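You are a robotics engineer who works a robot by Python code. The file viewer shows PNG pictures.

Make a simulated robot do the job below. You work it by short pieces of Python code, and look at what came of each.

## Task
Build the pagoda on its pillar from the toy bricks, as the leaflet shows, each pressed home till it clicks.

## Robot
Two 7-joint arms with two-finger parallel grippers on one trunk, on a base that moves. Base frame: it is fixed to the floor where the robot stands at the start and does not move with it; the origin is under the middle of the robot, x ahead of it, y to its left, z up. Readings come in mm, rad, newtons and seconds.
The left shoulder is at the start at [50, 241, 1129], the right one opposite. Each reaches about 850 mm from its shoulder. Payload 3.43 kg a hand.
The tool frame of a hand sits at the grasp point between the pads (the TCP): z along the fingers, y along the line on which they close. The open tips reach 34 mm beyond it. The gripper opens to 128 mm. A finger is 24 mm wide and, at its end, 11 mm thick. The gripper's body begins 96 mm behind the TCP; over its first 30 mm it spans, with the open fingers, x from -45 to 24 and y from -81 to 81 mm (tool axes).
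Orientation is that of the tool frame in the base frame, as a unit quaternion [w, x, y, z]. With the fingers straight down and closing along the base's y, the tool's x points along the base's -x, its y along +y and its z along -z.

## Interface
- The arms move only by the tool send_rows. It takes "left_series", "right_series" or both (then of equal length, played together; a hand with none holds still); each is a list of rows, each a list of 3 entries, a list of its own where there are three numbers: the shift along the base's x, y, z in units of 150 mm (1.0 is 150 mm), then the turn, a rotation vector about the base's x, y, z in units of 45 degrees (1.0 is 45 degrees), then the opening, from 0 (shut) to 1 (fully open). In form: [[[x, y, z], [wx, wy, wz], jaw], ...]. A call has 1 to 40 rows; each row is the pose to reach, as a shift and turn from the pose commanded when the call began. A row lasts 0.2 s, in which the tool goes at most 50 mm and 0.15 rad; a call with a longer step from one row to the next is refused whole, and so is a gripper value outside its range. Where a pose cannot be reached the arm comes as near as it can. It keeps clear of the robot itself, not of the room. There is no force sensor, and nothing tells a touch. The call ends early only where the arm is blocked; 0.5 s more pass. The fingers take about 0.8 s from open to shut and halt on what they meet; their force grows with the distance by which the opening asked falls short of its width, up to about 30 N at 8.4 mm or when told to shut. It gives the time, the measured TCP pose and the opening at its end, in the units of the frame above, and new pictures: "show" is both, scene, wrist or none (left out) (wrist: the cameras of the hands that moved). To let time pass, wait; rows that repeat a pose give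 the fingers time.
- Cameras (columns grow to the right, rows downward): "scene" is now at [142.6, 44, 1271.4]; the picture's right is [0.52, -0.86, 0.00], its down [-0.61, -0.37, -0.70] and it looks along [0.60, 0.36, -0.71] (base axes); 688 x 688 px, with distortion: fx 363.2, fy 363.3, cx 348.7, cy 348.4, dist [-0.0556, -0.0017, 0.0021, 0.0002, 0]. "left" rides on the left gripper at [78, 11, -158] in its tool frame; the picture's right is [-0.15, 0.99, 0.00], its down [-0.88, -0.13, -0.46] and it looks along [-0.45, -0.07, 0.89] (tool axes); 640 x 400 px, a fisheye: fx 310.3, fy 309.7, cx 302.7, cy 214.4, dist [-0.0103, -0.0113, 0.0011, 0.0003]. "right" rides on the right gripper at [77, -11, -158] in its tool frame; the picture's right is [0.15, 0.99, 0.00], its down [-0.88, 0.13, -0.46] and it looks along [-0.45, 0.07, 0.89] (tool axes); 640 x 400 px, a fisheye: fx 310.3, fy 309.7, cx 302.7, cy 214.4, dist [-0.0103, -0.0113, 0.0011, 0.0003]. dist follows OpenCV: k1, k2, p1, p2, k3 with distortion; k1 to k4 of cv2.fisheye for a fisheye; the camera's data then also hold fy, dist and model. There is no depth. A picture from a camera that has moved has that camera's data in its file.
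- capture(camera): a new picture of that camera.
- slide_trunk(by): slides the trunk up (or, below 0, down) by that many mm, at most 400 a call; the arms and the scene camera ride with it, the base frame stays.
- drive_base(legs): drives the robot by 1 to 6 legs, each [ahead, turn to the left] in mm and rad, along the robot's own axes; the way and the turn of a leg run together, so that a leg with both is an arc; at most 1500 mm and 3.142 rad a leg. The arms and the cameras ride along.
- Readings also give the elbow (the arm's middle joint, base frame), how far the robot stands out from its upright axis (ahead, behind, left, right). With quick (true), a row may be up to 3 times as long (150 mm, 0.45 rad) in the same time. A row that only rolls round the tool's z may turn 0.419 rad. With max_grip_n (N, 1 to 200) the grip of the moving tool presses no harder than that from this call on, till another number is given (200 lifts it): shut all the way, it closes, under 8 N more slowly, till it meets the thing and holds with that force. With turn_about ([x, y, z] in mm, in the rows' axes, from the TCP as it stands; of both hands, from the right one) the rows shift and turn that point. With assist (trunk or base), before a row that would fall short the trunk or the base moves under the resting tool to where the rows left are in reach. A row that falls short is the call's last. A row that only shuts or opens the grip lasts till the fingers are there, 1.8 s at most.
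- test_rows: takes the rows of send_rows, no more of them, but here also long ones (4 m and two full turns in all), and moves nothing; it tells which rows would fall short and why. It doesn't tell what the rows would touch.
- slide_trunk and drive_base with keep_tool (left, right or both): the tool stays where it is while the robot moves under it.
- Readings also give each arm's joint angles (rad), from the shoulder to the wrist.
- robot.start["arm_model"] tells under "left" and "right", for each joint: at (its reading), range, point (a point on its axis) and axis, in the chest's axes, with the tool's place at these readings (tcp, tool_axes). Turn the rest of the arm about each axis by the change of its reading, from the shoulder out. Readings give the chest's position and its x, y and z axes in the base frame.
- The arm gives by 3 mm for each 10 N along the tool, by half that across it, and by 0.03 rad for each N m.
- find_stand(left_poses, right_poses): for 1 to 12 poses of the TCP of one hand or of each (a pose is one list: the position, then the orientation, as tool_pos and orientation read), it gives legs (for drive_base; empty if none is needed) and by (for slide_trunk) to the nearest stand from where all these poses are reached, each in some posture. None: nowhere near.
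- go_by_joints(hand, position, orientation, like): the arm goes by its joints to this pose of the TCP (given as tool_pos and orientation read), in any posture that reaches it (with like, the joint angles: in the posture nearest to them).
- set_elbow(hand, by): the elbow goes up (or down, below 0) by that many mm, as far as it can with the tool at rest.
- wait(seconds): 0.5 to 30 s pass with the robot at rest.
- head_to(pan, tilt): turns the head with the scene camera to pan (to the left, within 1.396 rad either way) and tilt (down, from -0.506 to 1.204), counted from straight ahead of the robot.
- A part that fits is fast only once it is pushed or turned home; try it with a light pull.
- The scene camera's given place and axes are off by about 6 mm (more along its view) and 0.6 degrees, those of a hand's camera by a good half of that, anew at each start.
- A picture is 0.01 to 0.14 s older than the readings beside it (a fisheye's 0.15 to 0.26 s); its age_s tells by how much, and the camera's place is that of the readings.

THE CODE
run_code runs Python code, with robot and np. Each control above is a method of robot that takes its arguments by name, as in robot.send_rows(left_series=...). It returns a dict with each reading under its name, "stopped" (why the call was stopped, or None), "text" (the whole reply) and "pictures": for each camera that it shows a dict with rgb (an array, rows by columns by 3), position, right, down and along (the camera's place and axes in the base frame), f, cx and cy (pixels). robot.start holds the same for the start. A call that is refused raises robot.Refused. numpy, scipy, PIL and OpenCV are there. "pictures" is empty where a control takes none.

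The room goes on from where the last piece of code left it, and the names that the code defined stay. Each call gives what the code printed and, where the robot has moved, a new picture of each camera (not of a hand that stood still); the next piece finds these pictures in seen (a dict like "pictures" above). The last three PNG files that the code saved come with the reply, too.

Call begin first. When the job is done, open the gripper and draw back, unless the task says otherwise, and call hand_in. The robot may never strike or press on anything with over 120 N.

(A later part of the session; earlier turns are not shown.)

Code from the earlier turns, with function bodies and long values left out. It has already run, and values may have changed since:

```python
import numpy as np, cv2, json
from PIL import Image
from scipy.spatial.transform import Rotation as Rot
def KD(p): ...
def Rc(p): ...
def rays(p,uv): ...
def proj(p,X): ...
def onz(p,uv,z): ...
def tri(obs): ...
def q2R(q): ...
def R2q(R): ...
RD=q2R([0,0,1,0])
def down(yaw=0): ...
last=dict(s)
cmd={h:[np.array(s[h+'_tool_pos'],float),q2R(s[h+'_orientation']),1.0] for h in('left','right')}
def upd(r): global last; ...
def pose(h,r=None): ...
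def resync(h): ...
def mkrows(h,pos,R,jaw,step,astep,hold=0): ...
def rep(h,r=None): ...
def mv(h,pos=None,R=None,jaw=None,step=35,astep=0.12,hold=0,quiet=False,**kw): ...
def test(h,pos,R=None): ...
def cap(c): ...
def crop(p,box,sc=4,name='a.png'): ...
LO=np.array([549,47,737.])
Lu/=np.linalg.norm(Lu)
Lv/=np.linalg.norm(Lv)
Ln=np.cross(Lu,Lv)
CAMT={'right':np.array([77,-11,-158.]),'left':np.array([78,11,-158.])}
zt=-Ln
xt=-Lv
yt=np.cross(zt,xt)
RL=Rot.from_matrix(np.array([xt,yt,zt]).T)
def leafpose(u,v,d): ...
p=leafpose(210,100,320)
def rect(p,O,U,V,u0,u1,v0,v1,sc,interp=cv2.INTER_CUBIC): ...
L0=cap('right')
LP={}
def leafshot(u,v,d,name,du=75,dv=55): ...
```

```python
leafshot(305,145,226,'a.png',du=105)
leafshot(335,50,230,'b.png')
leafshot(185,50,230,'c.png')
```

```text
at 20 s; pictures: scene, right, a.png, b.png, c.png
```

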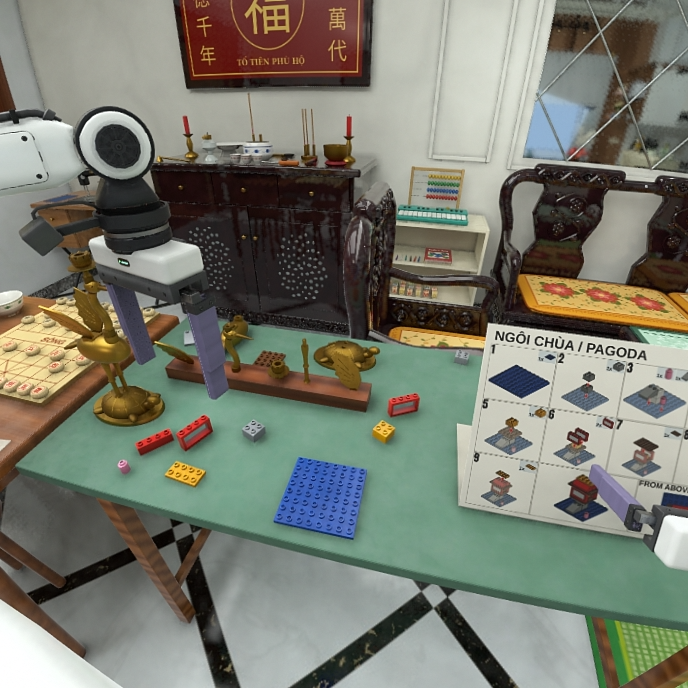

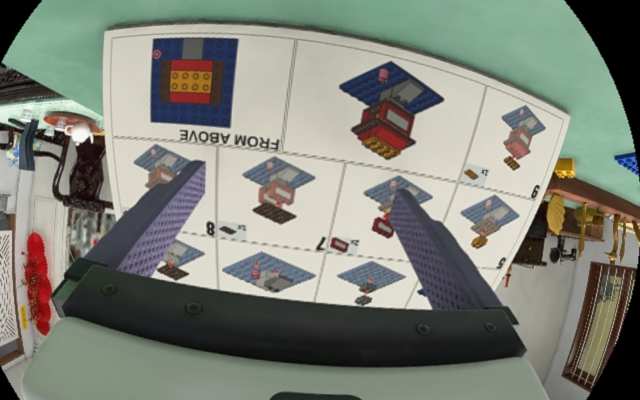

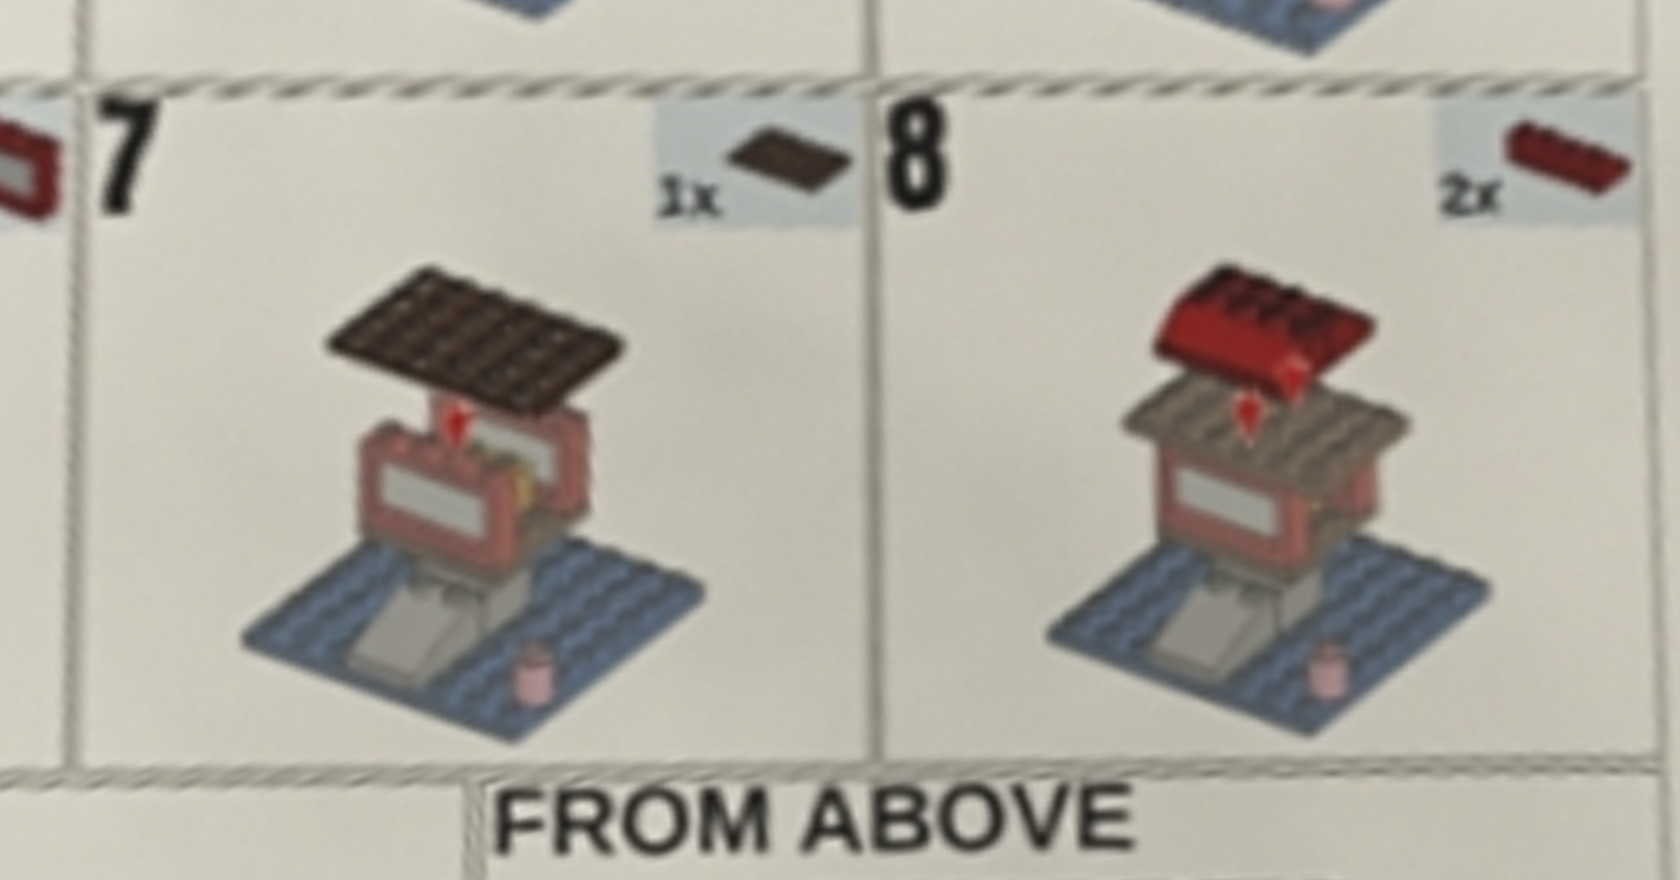

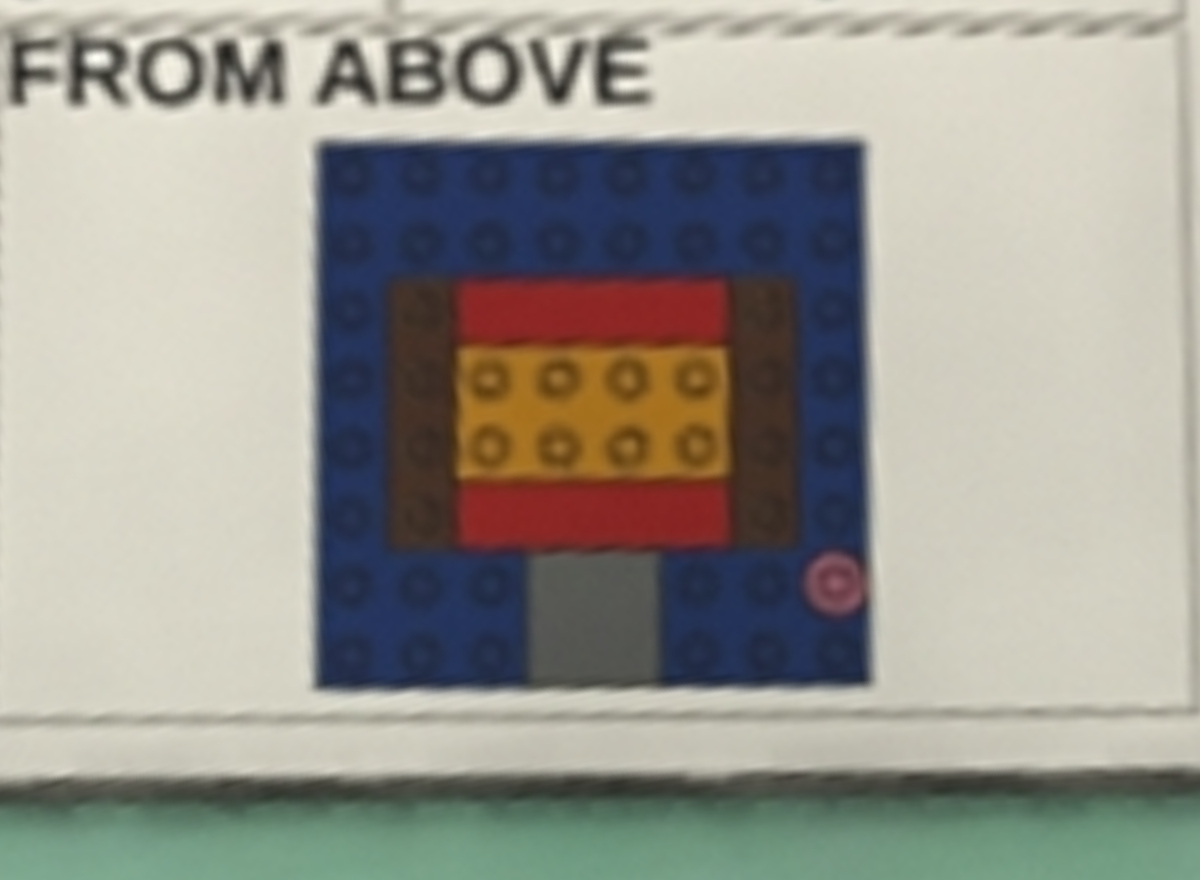

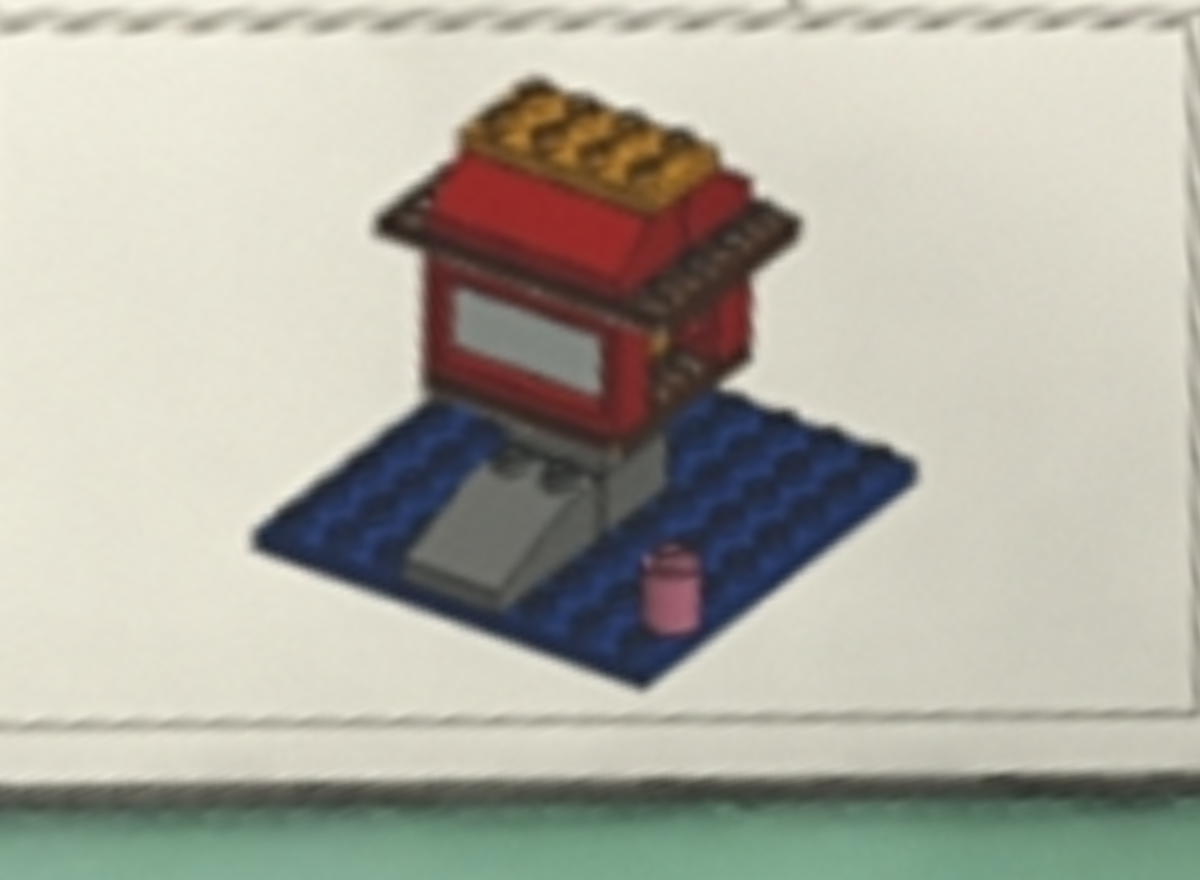

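```python
leafshot(105,145,226,'a.png',du=105)
leafshot(60,50,232,'b.png')
mv('right',leafpose(150,130,350),RL)
```

```text
right t=24.0 pos [ 553.8 -285.  1003.5] err [  45.19 -177.98   -4.94] roterr(deg) [0.32 0.4  0.71] w 128.0 stop None
at 24 s; pictures: scene, right, a.png, b.png
```

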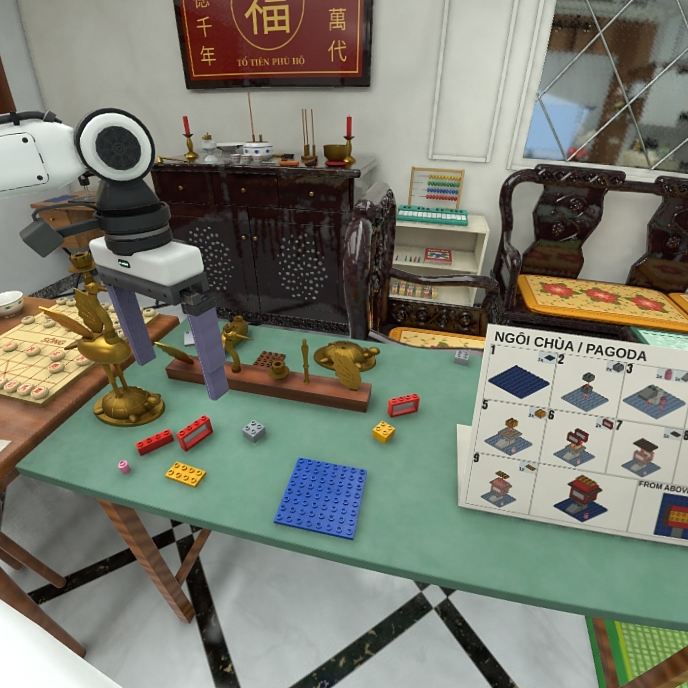

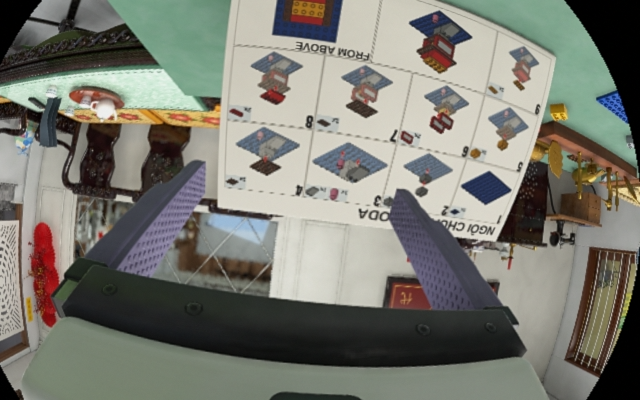

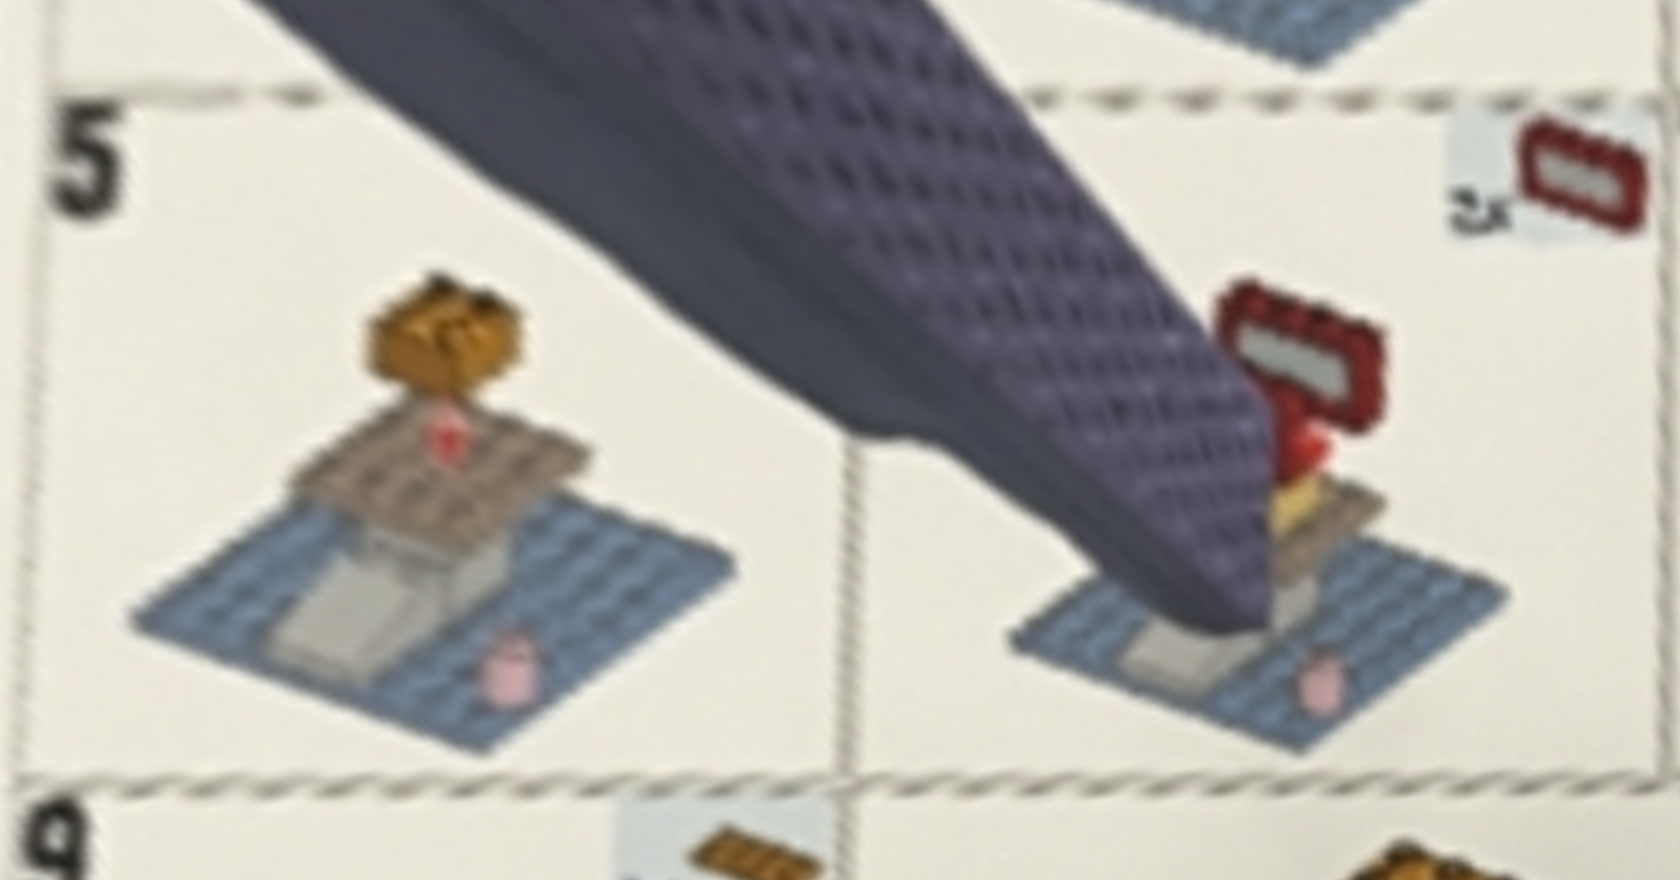

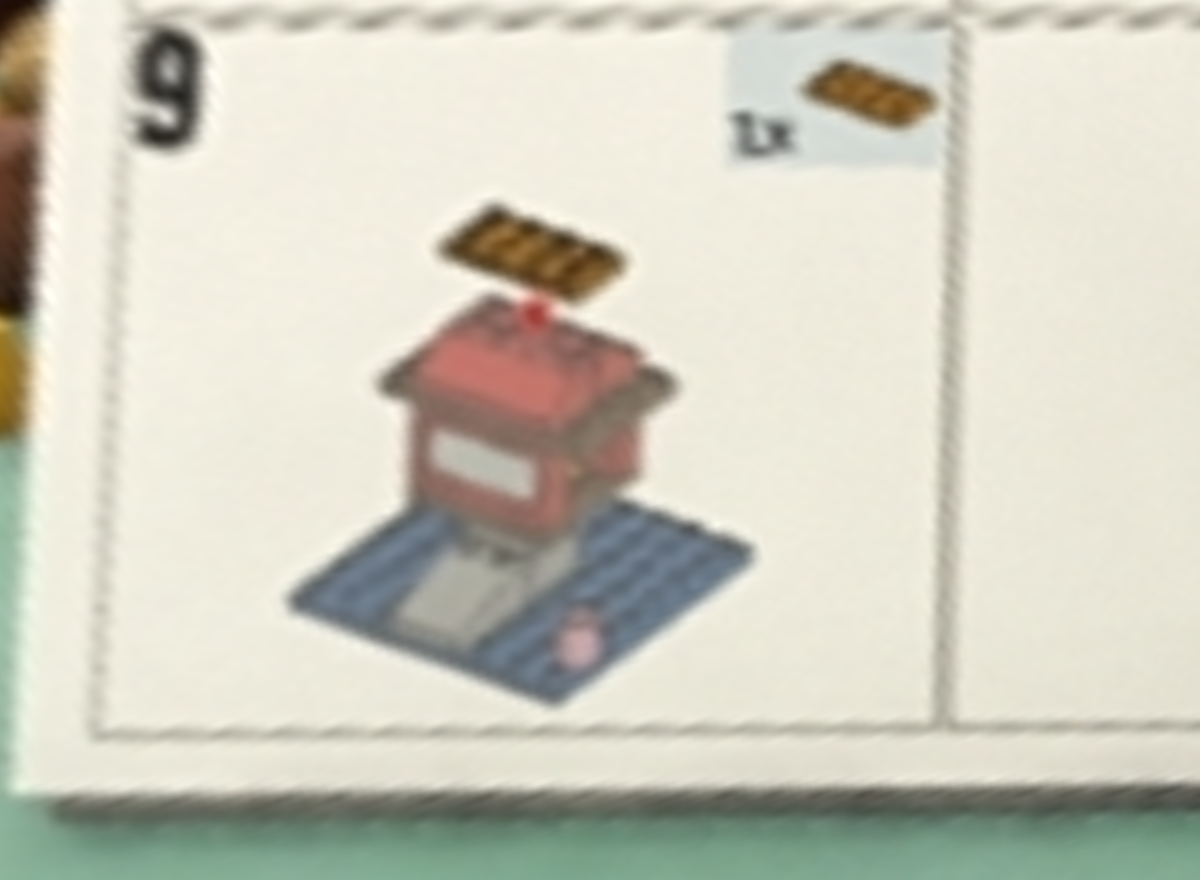

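```python
print(last['text'])
for k,p in LP.items():
    d=p['position']-LO; print(k,d@Lu,d@Lv,d@Ln)
resync('right')
class Miss(Exception): pass
def mv(h,pos=None,R=None,jaw=None,step=35,astep=0.12,hold=0,quiet=False,tol=6,**kw):
    pos=cmd[h][0].copy() if pos is None else np.array(pos,float)
    R=cmd[h][1] if R is None else R
    jaw=cmd[h][2] if jaw is None else jaw
    rows=mkrows(h,pos,R,jaw,step,astep,hold)
    assert len(rows)<=40,len(rows)
    r=upd(robot.send_rows(**{h+'_series':rows},**kw))
    cmd[h]=[pos,R,jaw]
    p,Rm=pose(h)
    extra=[l for l in r['text'].split('\n') if not l.split(':')[0] in r and 'joints allow' not in l]
    bad=r['stopped'] or np.linalg.norm(p-pos)>tol or (Rm*R.inv()).magnitude()>0.06
    if not quiet or bad: rep(h,r)
    if extra: print('NOTE',extra)
    if bad:
        print(r['text']); resync(h); raise Miss()
    return r
test('right',leafpose(105,130,226),RL)
print([m for m in dir(robot) if not m.startswith('_')])
```

```text
clock: 24.0
left_tool_pos: [369.5, 414.4, 1023.0]
left_orientation: [0.0, -0.001, 1.0, -0.001]
left_width: 127.9
left_joint angles: [-0.209, 1.929, 0.396, 1.908, 1.958, -1.609, 0.454]
left_elbow: [91.0, 529.2, 1240.2]
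right_tool_pos: [553.8, -285.0, 1003.5]
right_orientation: [0.516, -0.111, 0.846, 0.072]
right_width: 128.0
right_joint angles: [0.396, 1.014, -0.218, 2.178, -2.346, 1.026, -2.677]
right_elbow: [133.1, -501.6, 985.9]
right joints allow a turn about the tool's z of: [6.283, -0.524]
trunk travel left (down, up): [-300.0, 101.0]
robot x, y, heading: [-0.9, -0.9, -0.001]
stands out: [608.0, 280.0, 599.0, 577.0]
chest position: [0.4, 1.2, 1129.5]
chest axes: [[1.0, 0.0, 0.0], [0.0, 1.0, -0.0001], [0.0, 0.0001, 1.0]]
head pan, tilt: [0.497, 0.602]
(255, 232) 253.52429177481585 215.48863463725496 220.9471697538794
(155, 232) 155.7998763605035 215.55472701142054 221.48033363954423
(355, 232) 355.8707740826671 215.3705879130582 221.84362063351523
(305, 145) 307.8840716429942 129.4022680027567 226.88786098924365
(335, 50) 338.96993359979217 35.66670580887768 230.88830678944186
(185, 50) 252.85994268719276 37.342478322141105 229.351670360148
(105, 145) 249.80527225917683 40.09534296814143 230.55613074430622
(60, 50) 247.11616075123496 31.406622889615477 232.43624315979488
every row is in reach
['Refused', 'start']
at 24 s; pictures: scene
```

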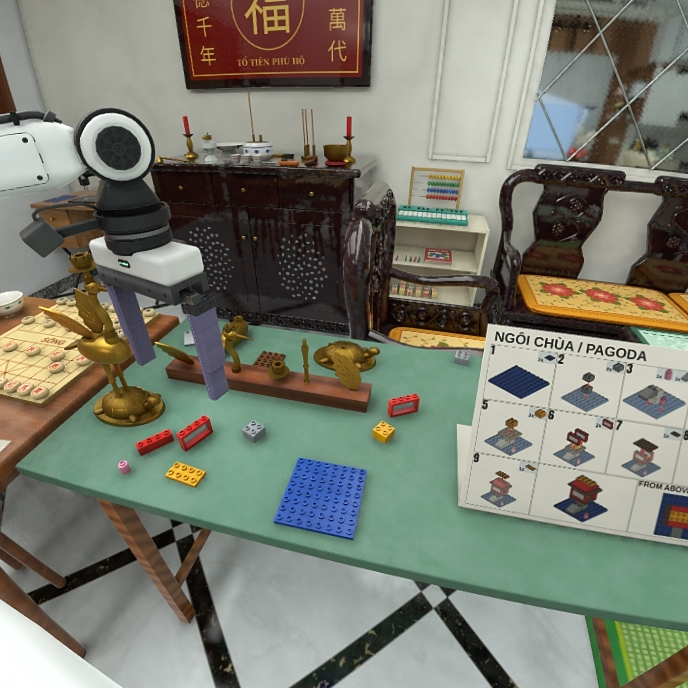

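```python
mv('right',leafpose(120,130,300),RL)
leafshot(105,145,230,'a.png',du=105)
mv('right',leafpose(150,150,350),RL)
print(last['text'])
```

```text
right t=25.9 pos [545.2 -66.  986.5] err [0.93 0.81 0.66] roterr(deg) [-0.1  -0.11 -0.27] w 128.0 stop None
right t=28.7 pos [ 518.1 -104.9 1025.9] err [ 0.74 -0.14 -0.38] roterr(deg) [-0.05 -0.2  -0.12] w 128.0 stop None
clock: 28.7
left_tool_pos: [369.6, 414.4, 1023.0]
left_orientation: [0.0, -0.001, 1.0, -0.001]
left_width: 127.9
left_joint angles: [-0.208, 1.932, 0.4, 1.904, 1.963, -1.614, 0.452]
left_elbow: [92.6, 528.0, 1240.0]
right_tool_pos: [518.1, -104.9, 1025.9]
right_orientation: [0.521, -0.107, 0.845, 0.065]
right_width: 128.0
right_joint angles: [1.386, 0.805, -1.354, 2.328, -2.66, 1.363, -1.85]
right_elbow: [275.0, -454.1, 1088.2]
right joints allow a turn about the tool's z of: [5.411, -2.094]
trunk travel left (down, up): [-300.0, 101.0]
robot x, y, heading: [-0.9, -0.9, -0.001]
stands out: [572.0, 280.0, 598.0, 515.0]
chest position: [-0.9, 0.3, 1127.6]
chest axes: [[1.0, 0.0, -0.0001], [0.0, 1.0, -0.0001], [0.0001, 0.0001, 1.0]]
head pan, tilt: [0.497, 0.602]
at 29 s; pictures: scene, right, a.png
```

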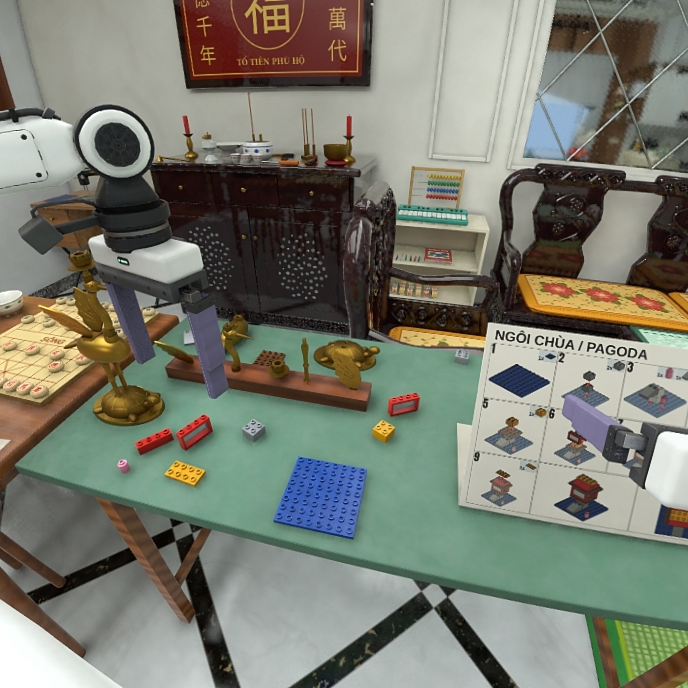

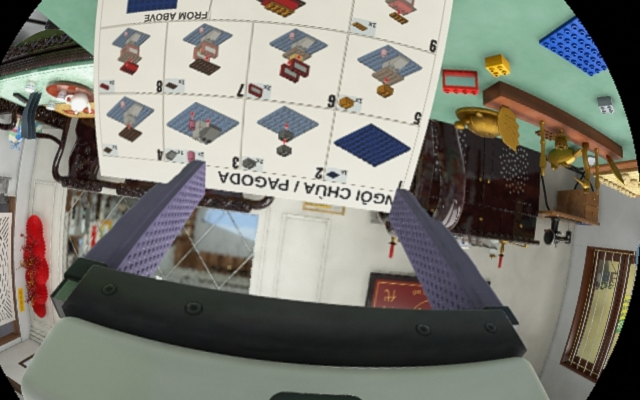

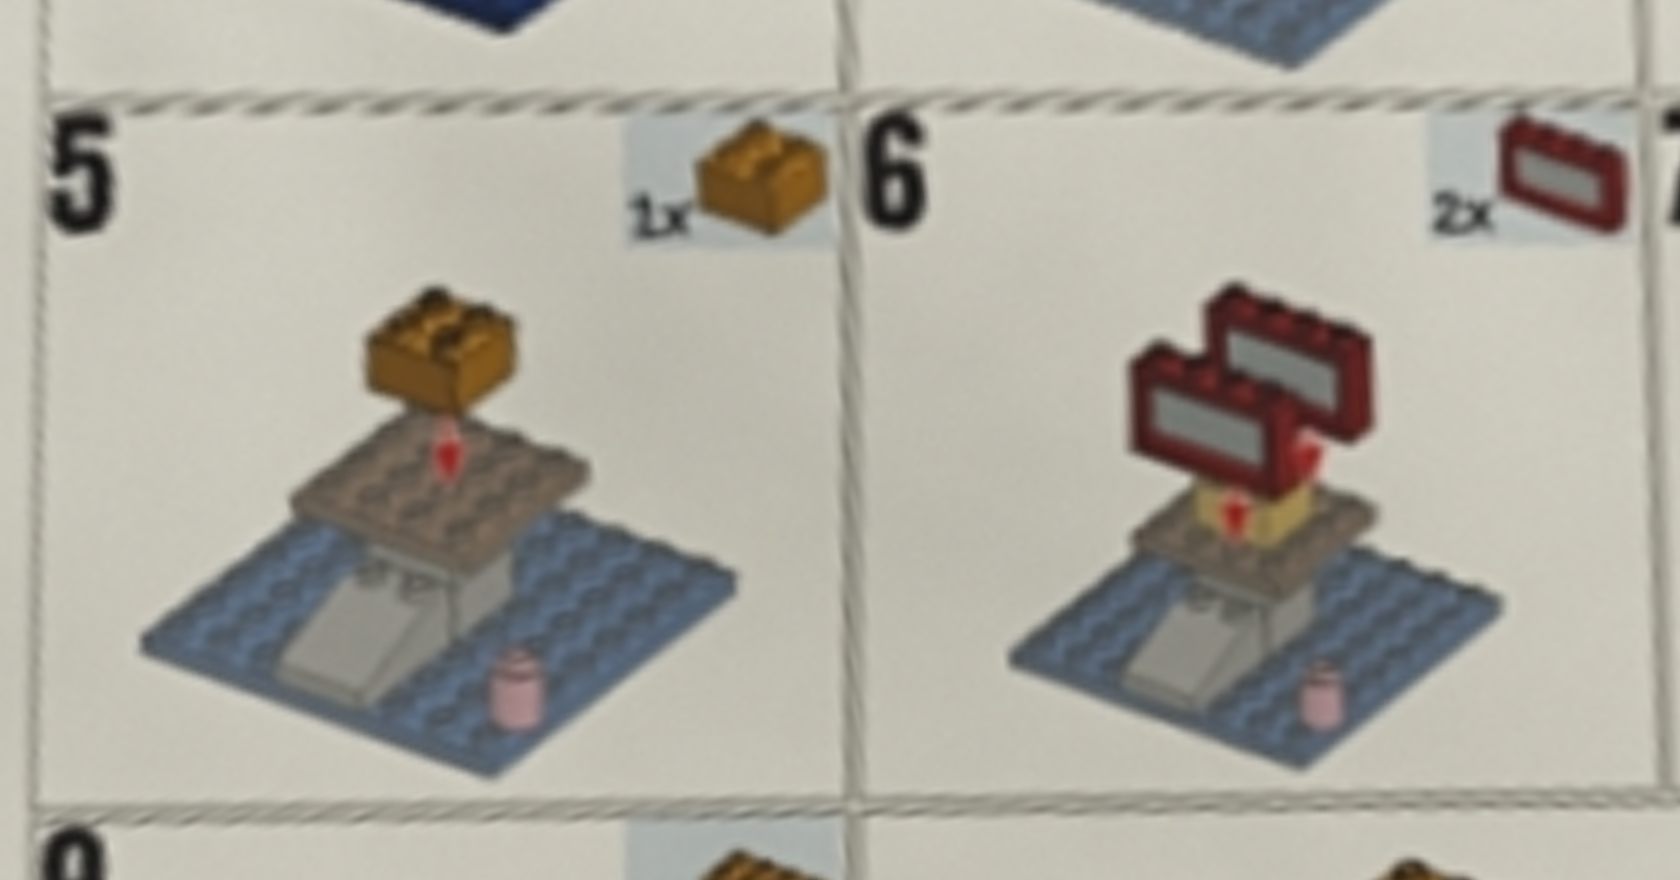

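```python
def ori(yaw,tilt=0):
    # tilt>0: fingers lean toward the heading direction
    return Rot.from_euler('z',yaw,degrees=True)*Rot.from_euler('y',-tilt,degrees=True)*RD
mv('right',[540,-110,1200],ori(15,40))
test('right',[740,-100,1200],ori(15,20))
test('right',[700,-100,1200],ori(15,20))
```

```text
right t=30.3 pos [ 537.  -109.2 1200.6] err [-3.   0.8  0.6] roterr(deg) [-0.14 -0.14  0.23] w 128.0 stop None
right hand would fall short: row 4, 5 (row 4: joint 7 at its end (1 is at the shoulder); short by 23.0 mm and 0.035 rad; no clear posture reaches the last pose from here; it does with the base 200.0 mm ahead and 0.0 to the left; with assist the robot looks for a place from which the rows are in reach)
right hand would fall short: row 4 (row 4: joint 7 at its end (1 is at the shoulder); short by 33.0 mm and 0.07 rad; no clear posture reaches the last pose from here; it does with the base 200.0 mm ahead and 0.0 to the left; it does with the tool turned by [0.14, -0.506, 0.0] rad about the base axes; with assist the robot looks for a place from which the rows are in reach)
at 30 s; pictures: scene, right
```

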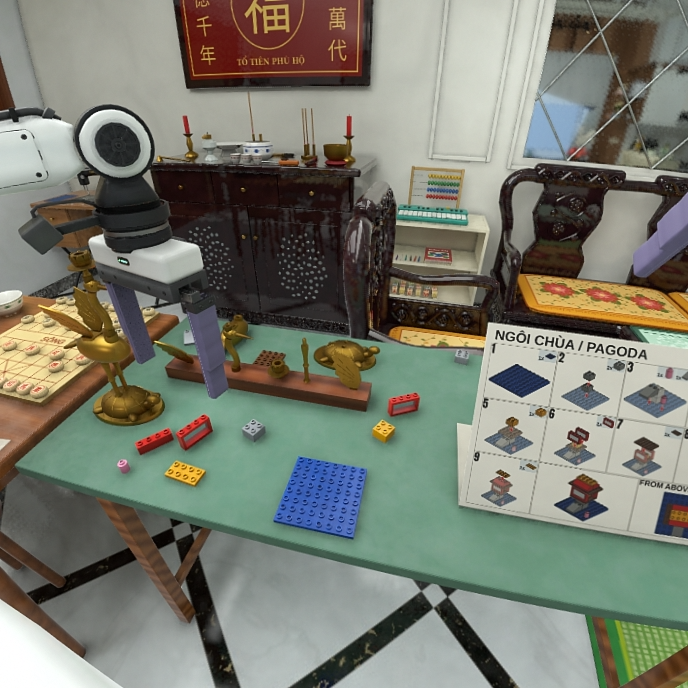

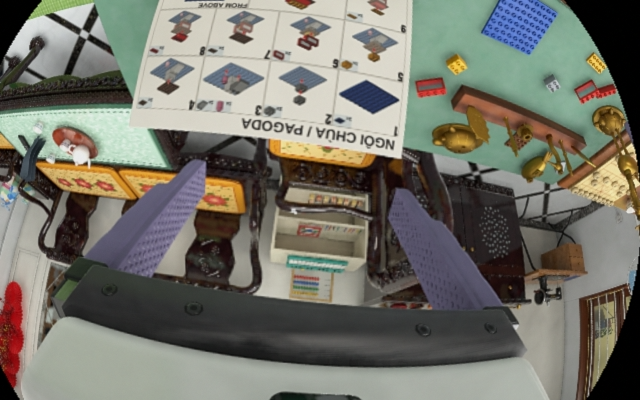

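```python
mv('right',[420,-200,1150],ori(15,20))
SV=[]
for i,(pan,tilt) in enumerate([(1.3,0.8),(-1.2,0.8),(0.2,1.2)]):
    r=upd(robot.head_to(pan=pan,tilt=tilt)); SV.append(r['pictures']['scene']); Image.fromarray(SV[-1]['rgb']).resize((1032,1032)).save('abc'[i]+'.png')
```

```text
right t=31.7 pos [ 420.4 -199.6 1149.8] err [ 0.4  0.4 -0.2] roterr(deg) [-0.23 -0.25  0.35] w 128.0 stop None
at 38 s; pictures: scene, right, a.png, b.png, c.png
```

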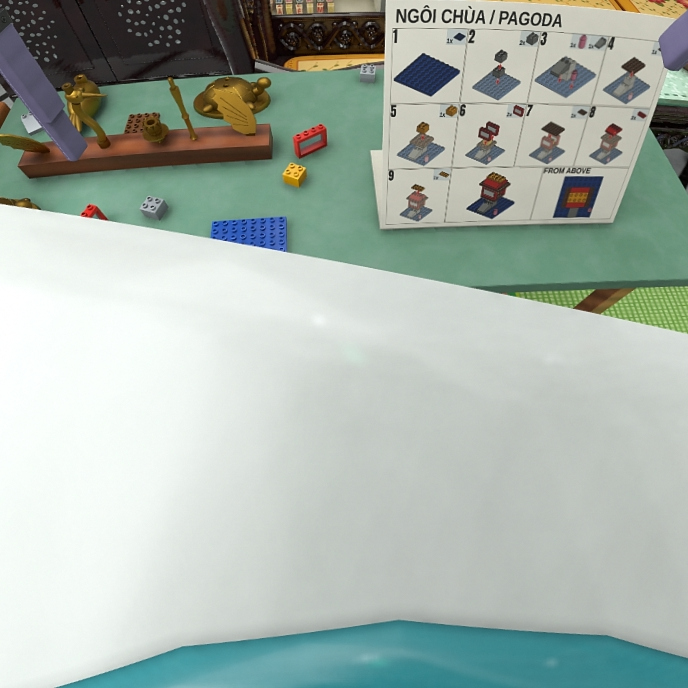

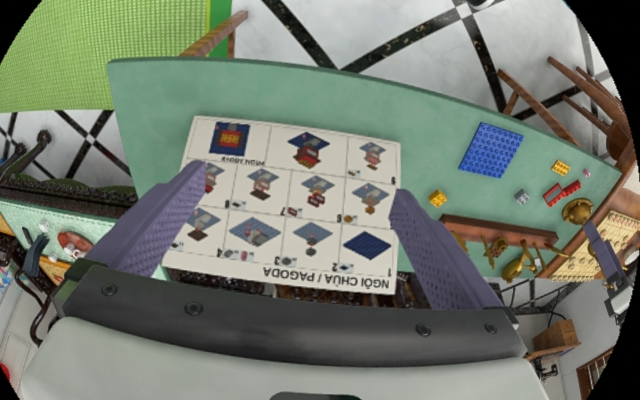

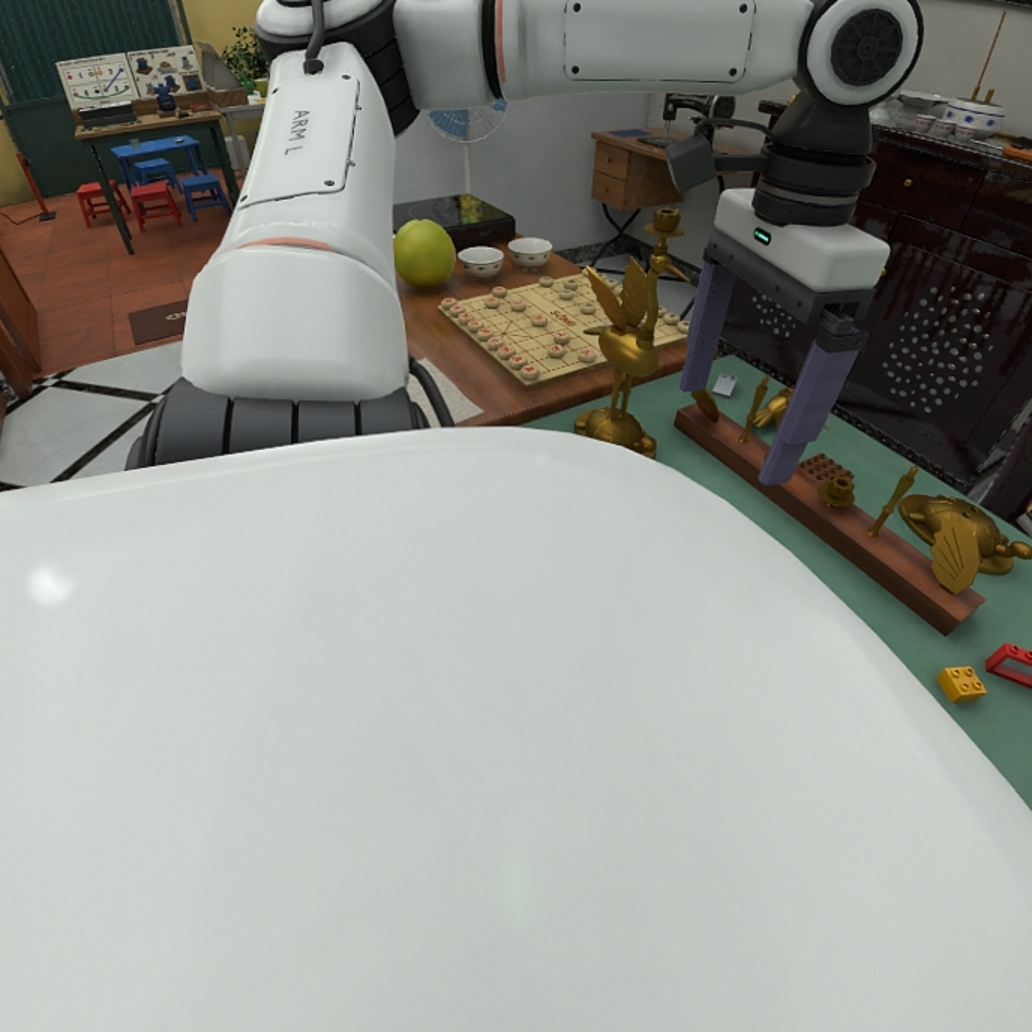

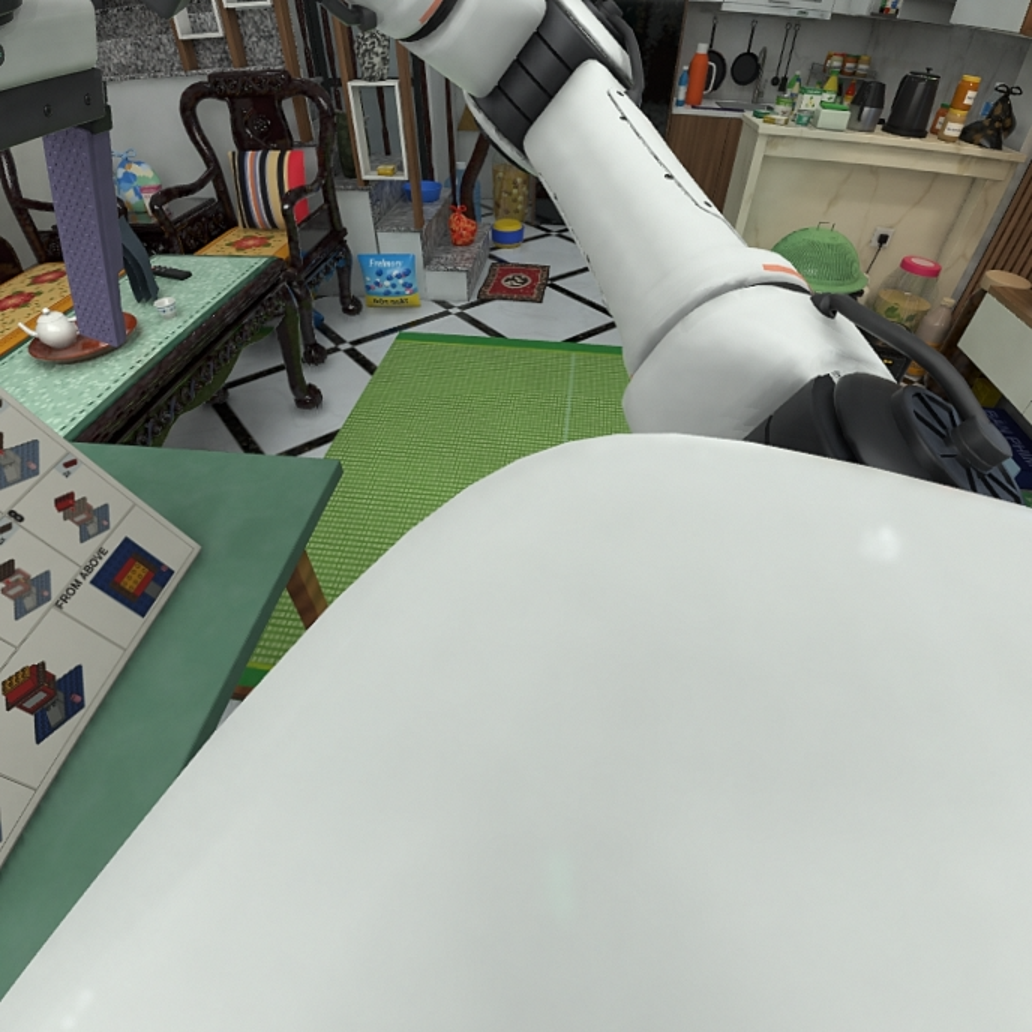

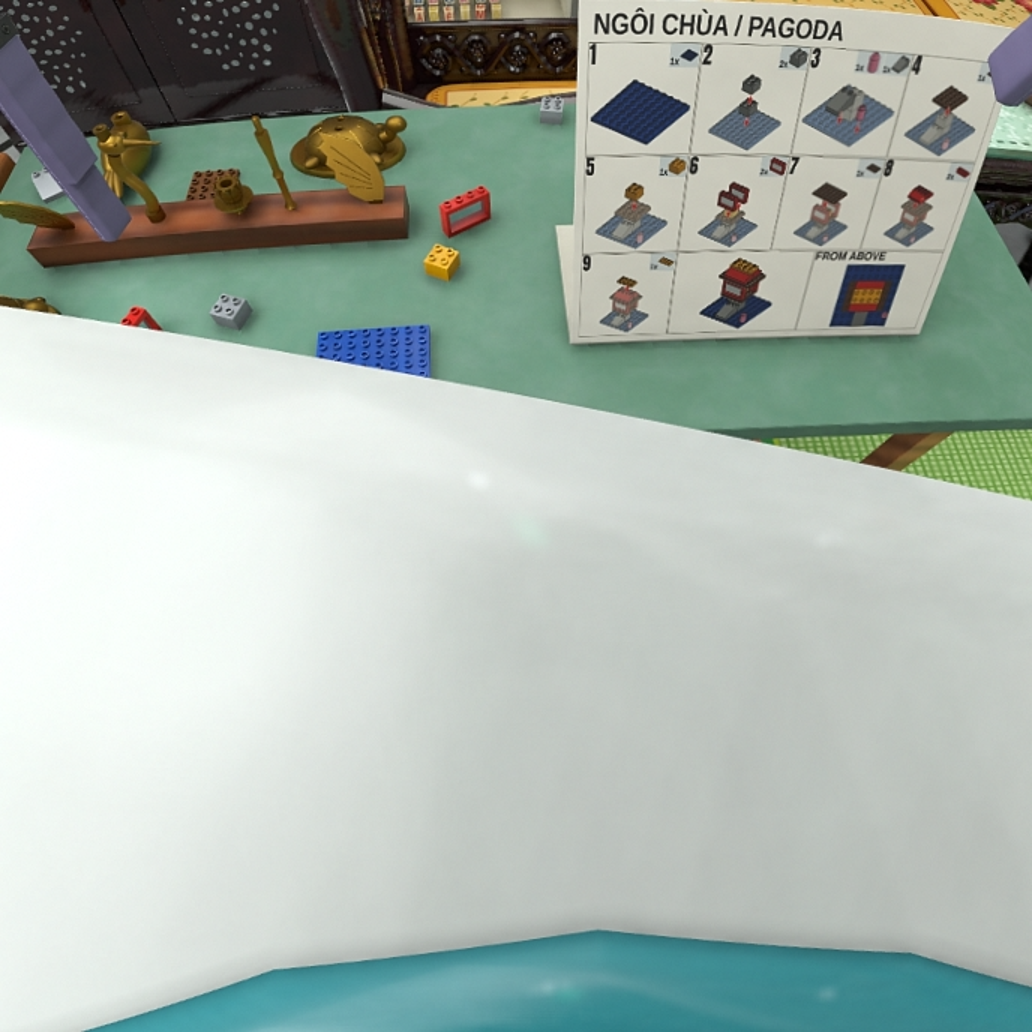

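```python
upd(robot.head_to(pan=0.45,tilt=0.7))
resync('left')
mv('left',[400,400,1100],ori(0,0))
test('left',[640,330,1130],ori(0,25))
test('left',[700,280,1130],ori(0,30))
```

```text
left t=40.2 pos [ 400.6  399.9 1099.6] err [ 0.6 -0.1 -0.4] roterr(deg) [-0.11  0.11  0.  ] w 127.9 stop None
every row is in reach
left hand would fall short: row 8 (row 8: joint 1, 2 at its end (1 is at the shoulder); short by 31.0 mm and 0.052 rad; another posture of the arm reaches the last pose; with assist the robot looks for a place from which the rows are in reach)
at 40 s; pictures: scene, left
```

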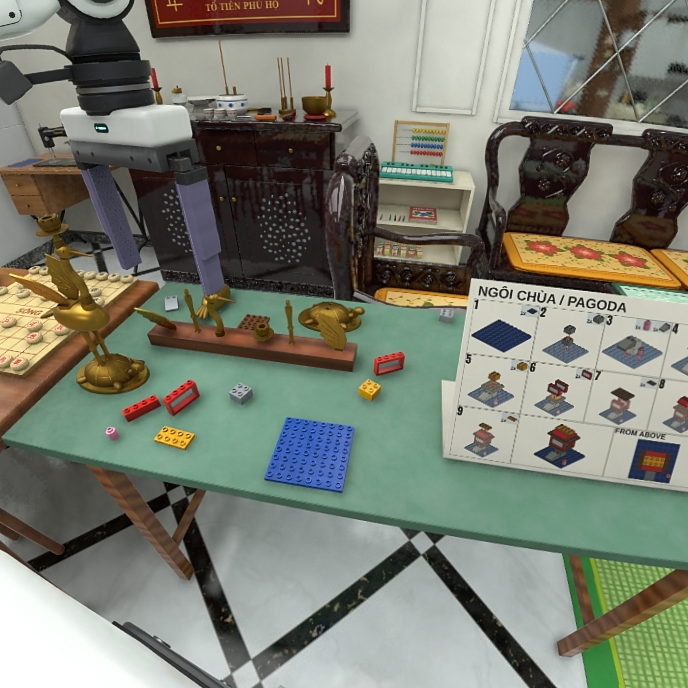

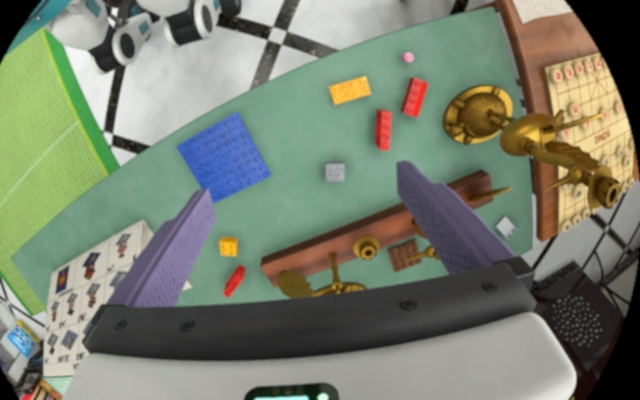

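```python
mv('left',[640,350,1130],ori(0,25))
robot.wait(seconds=0.5)
A1=cap('left')
TA=np.array([np.cos(np.radians(15)),np.sin(np.radians(15)),0]);TB=np.array([-TA[1],TA[0],0]);EZ=np.array([0,0,1.])
def top(p,z=745,box=(-950,650,350,1100),sc=1.0,name='a.png'):
    # picture: right = -TB, up = TA
    im=rect(p,[0,0,z],-TB,TA,*box,sc); Image.fromarray(im).save(name); return im
top(A1); crop(A1,(0,0,640,330),2,'b.png')
```

```text
left t=42.2 pos [ 639.7  350.2 1129. ] err [-0.3  0.2 -1. ] roterr(deg) [0.11 0.18 0.02] w 127.9 stop None
at 43 s; pictures: scene, left, a.png, b.png
```

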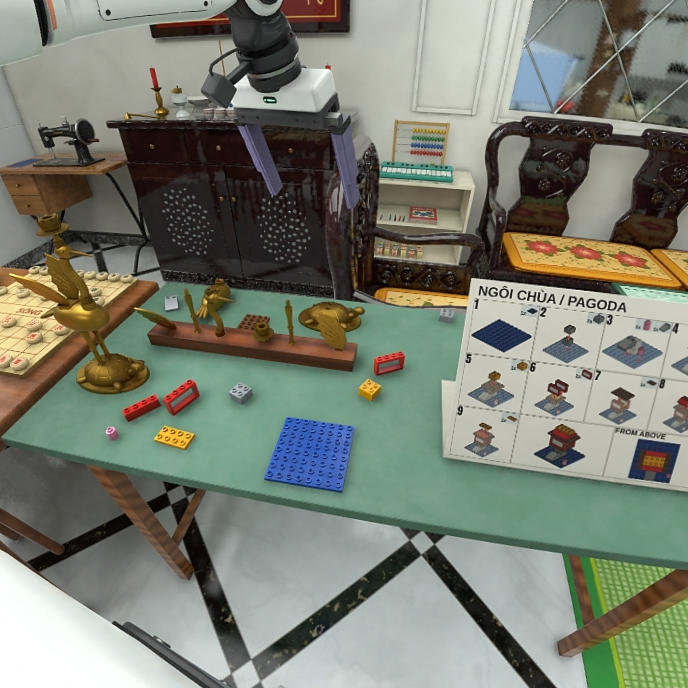

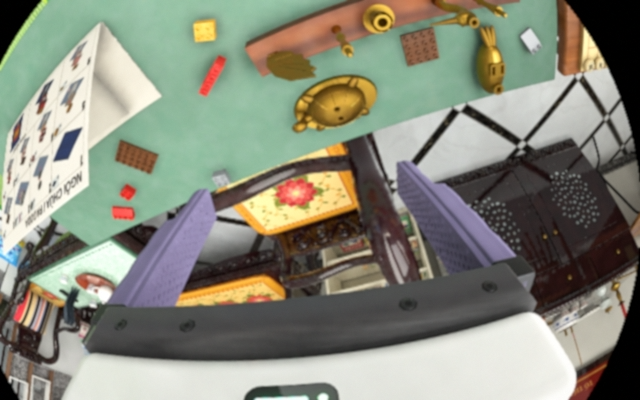

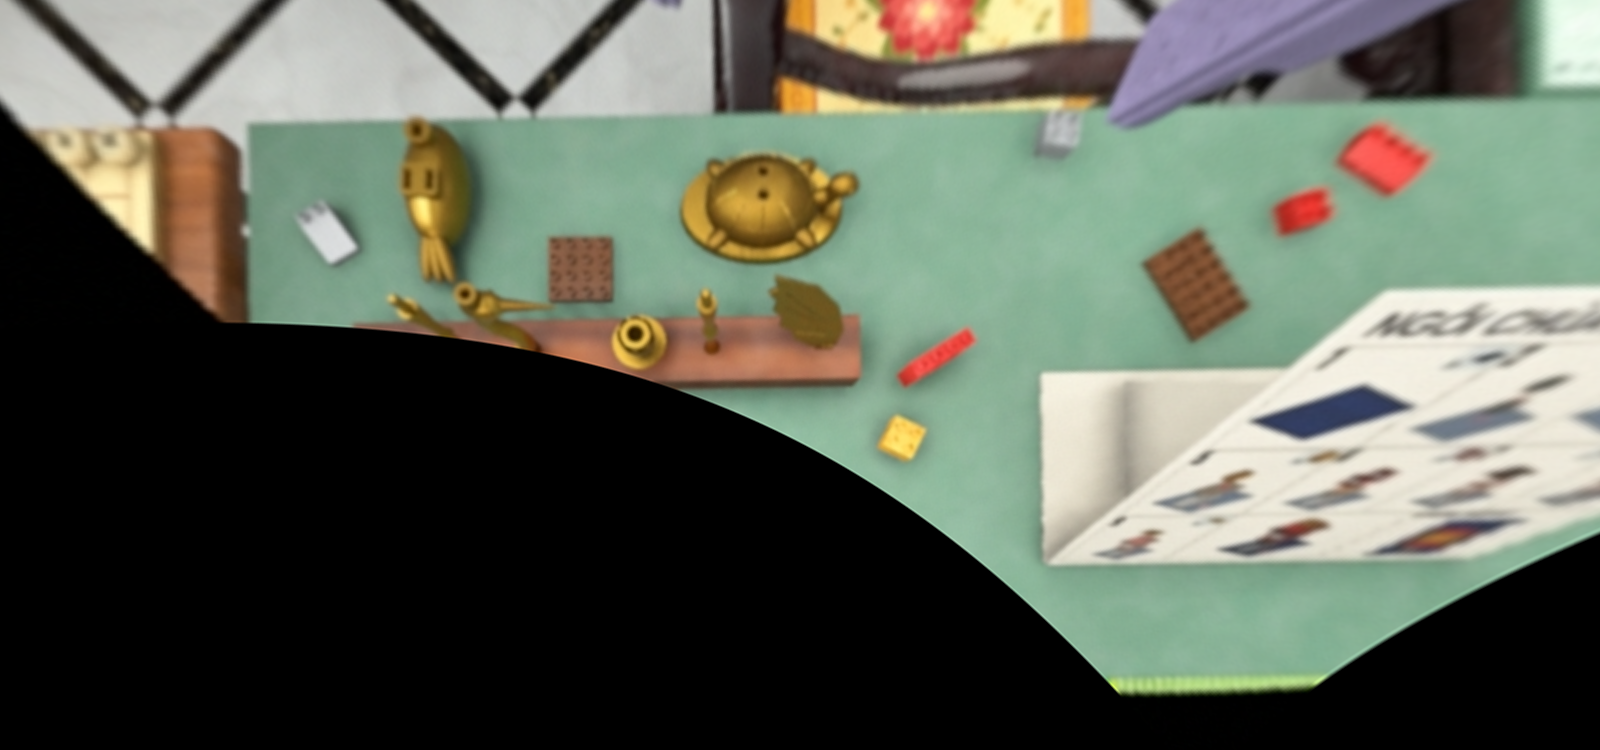

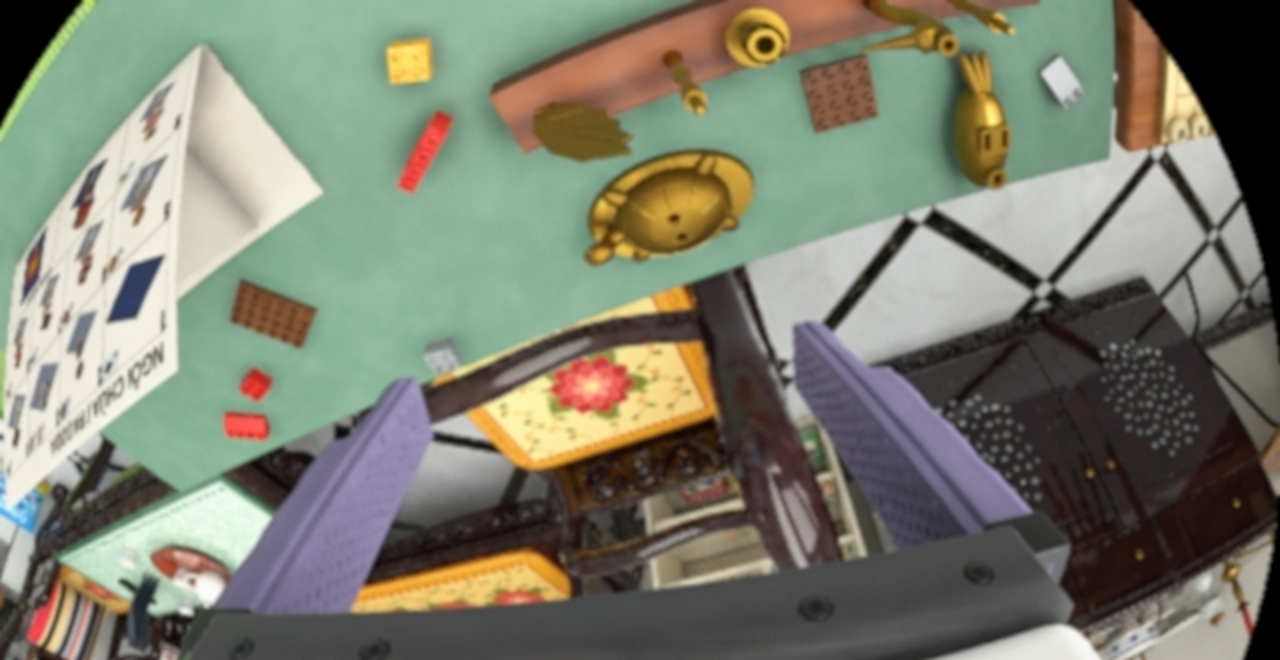

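```python
mv('left',[450,380,1100],ori(0,0))
test('right',[380,-50,1000],ori(0,-25))
def fs(**k):
    r=robot.find_stand(**k); print(r['text'][:400])
def AB(a,b,z): return TA*a+TB*b+EZ*z
def P7(p,R): return [float(v) for v in list(p)+R2q(R)]
fs(left_poses=[P7(AB(865,623,780),ori(15))])
fs(right_poses=[P7(AB(963,-105,780),ori(15))])
fs(right_poses=[P7(AB(942,-435,780),ori(15))])
fs(right_poses=[P7(AB(504,126,780),ori(15))])
```

```text
left t=44.3 pos [ 449.4  379.2 1098.5] err [-0.6 -0.8 -1.5] roterr(deg) [0.34 0.11 0.  ] w 127.9 stop None
every row is in reach
legs: [[0.0, 1.19], [403.9, 0.0], [0.0, -1.19]]
by: -100.0
legs: [[225.0, 0.0], [0.0, 1.571]]
by: -200.0
legs: [[0.0, -0.644], [375.0, 0.0], [0.0, 2.215]]
by: -200.0
legs: [[0.0, 1.107], [167.7, 0.0], [0.0, -1.107]]
by: 0.0
at 44 s; pictures: scene, left
```

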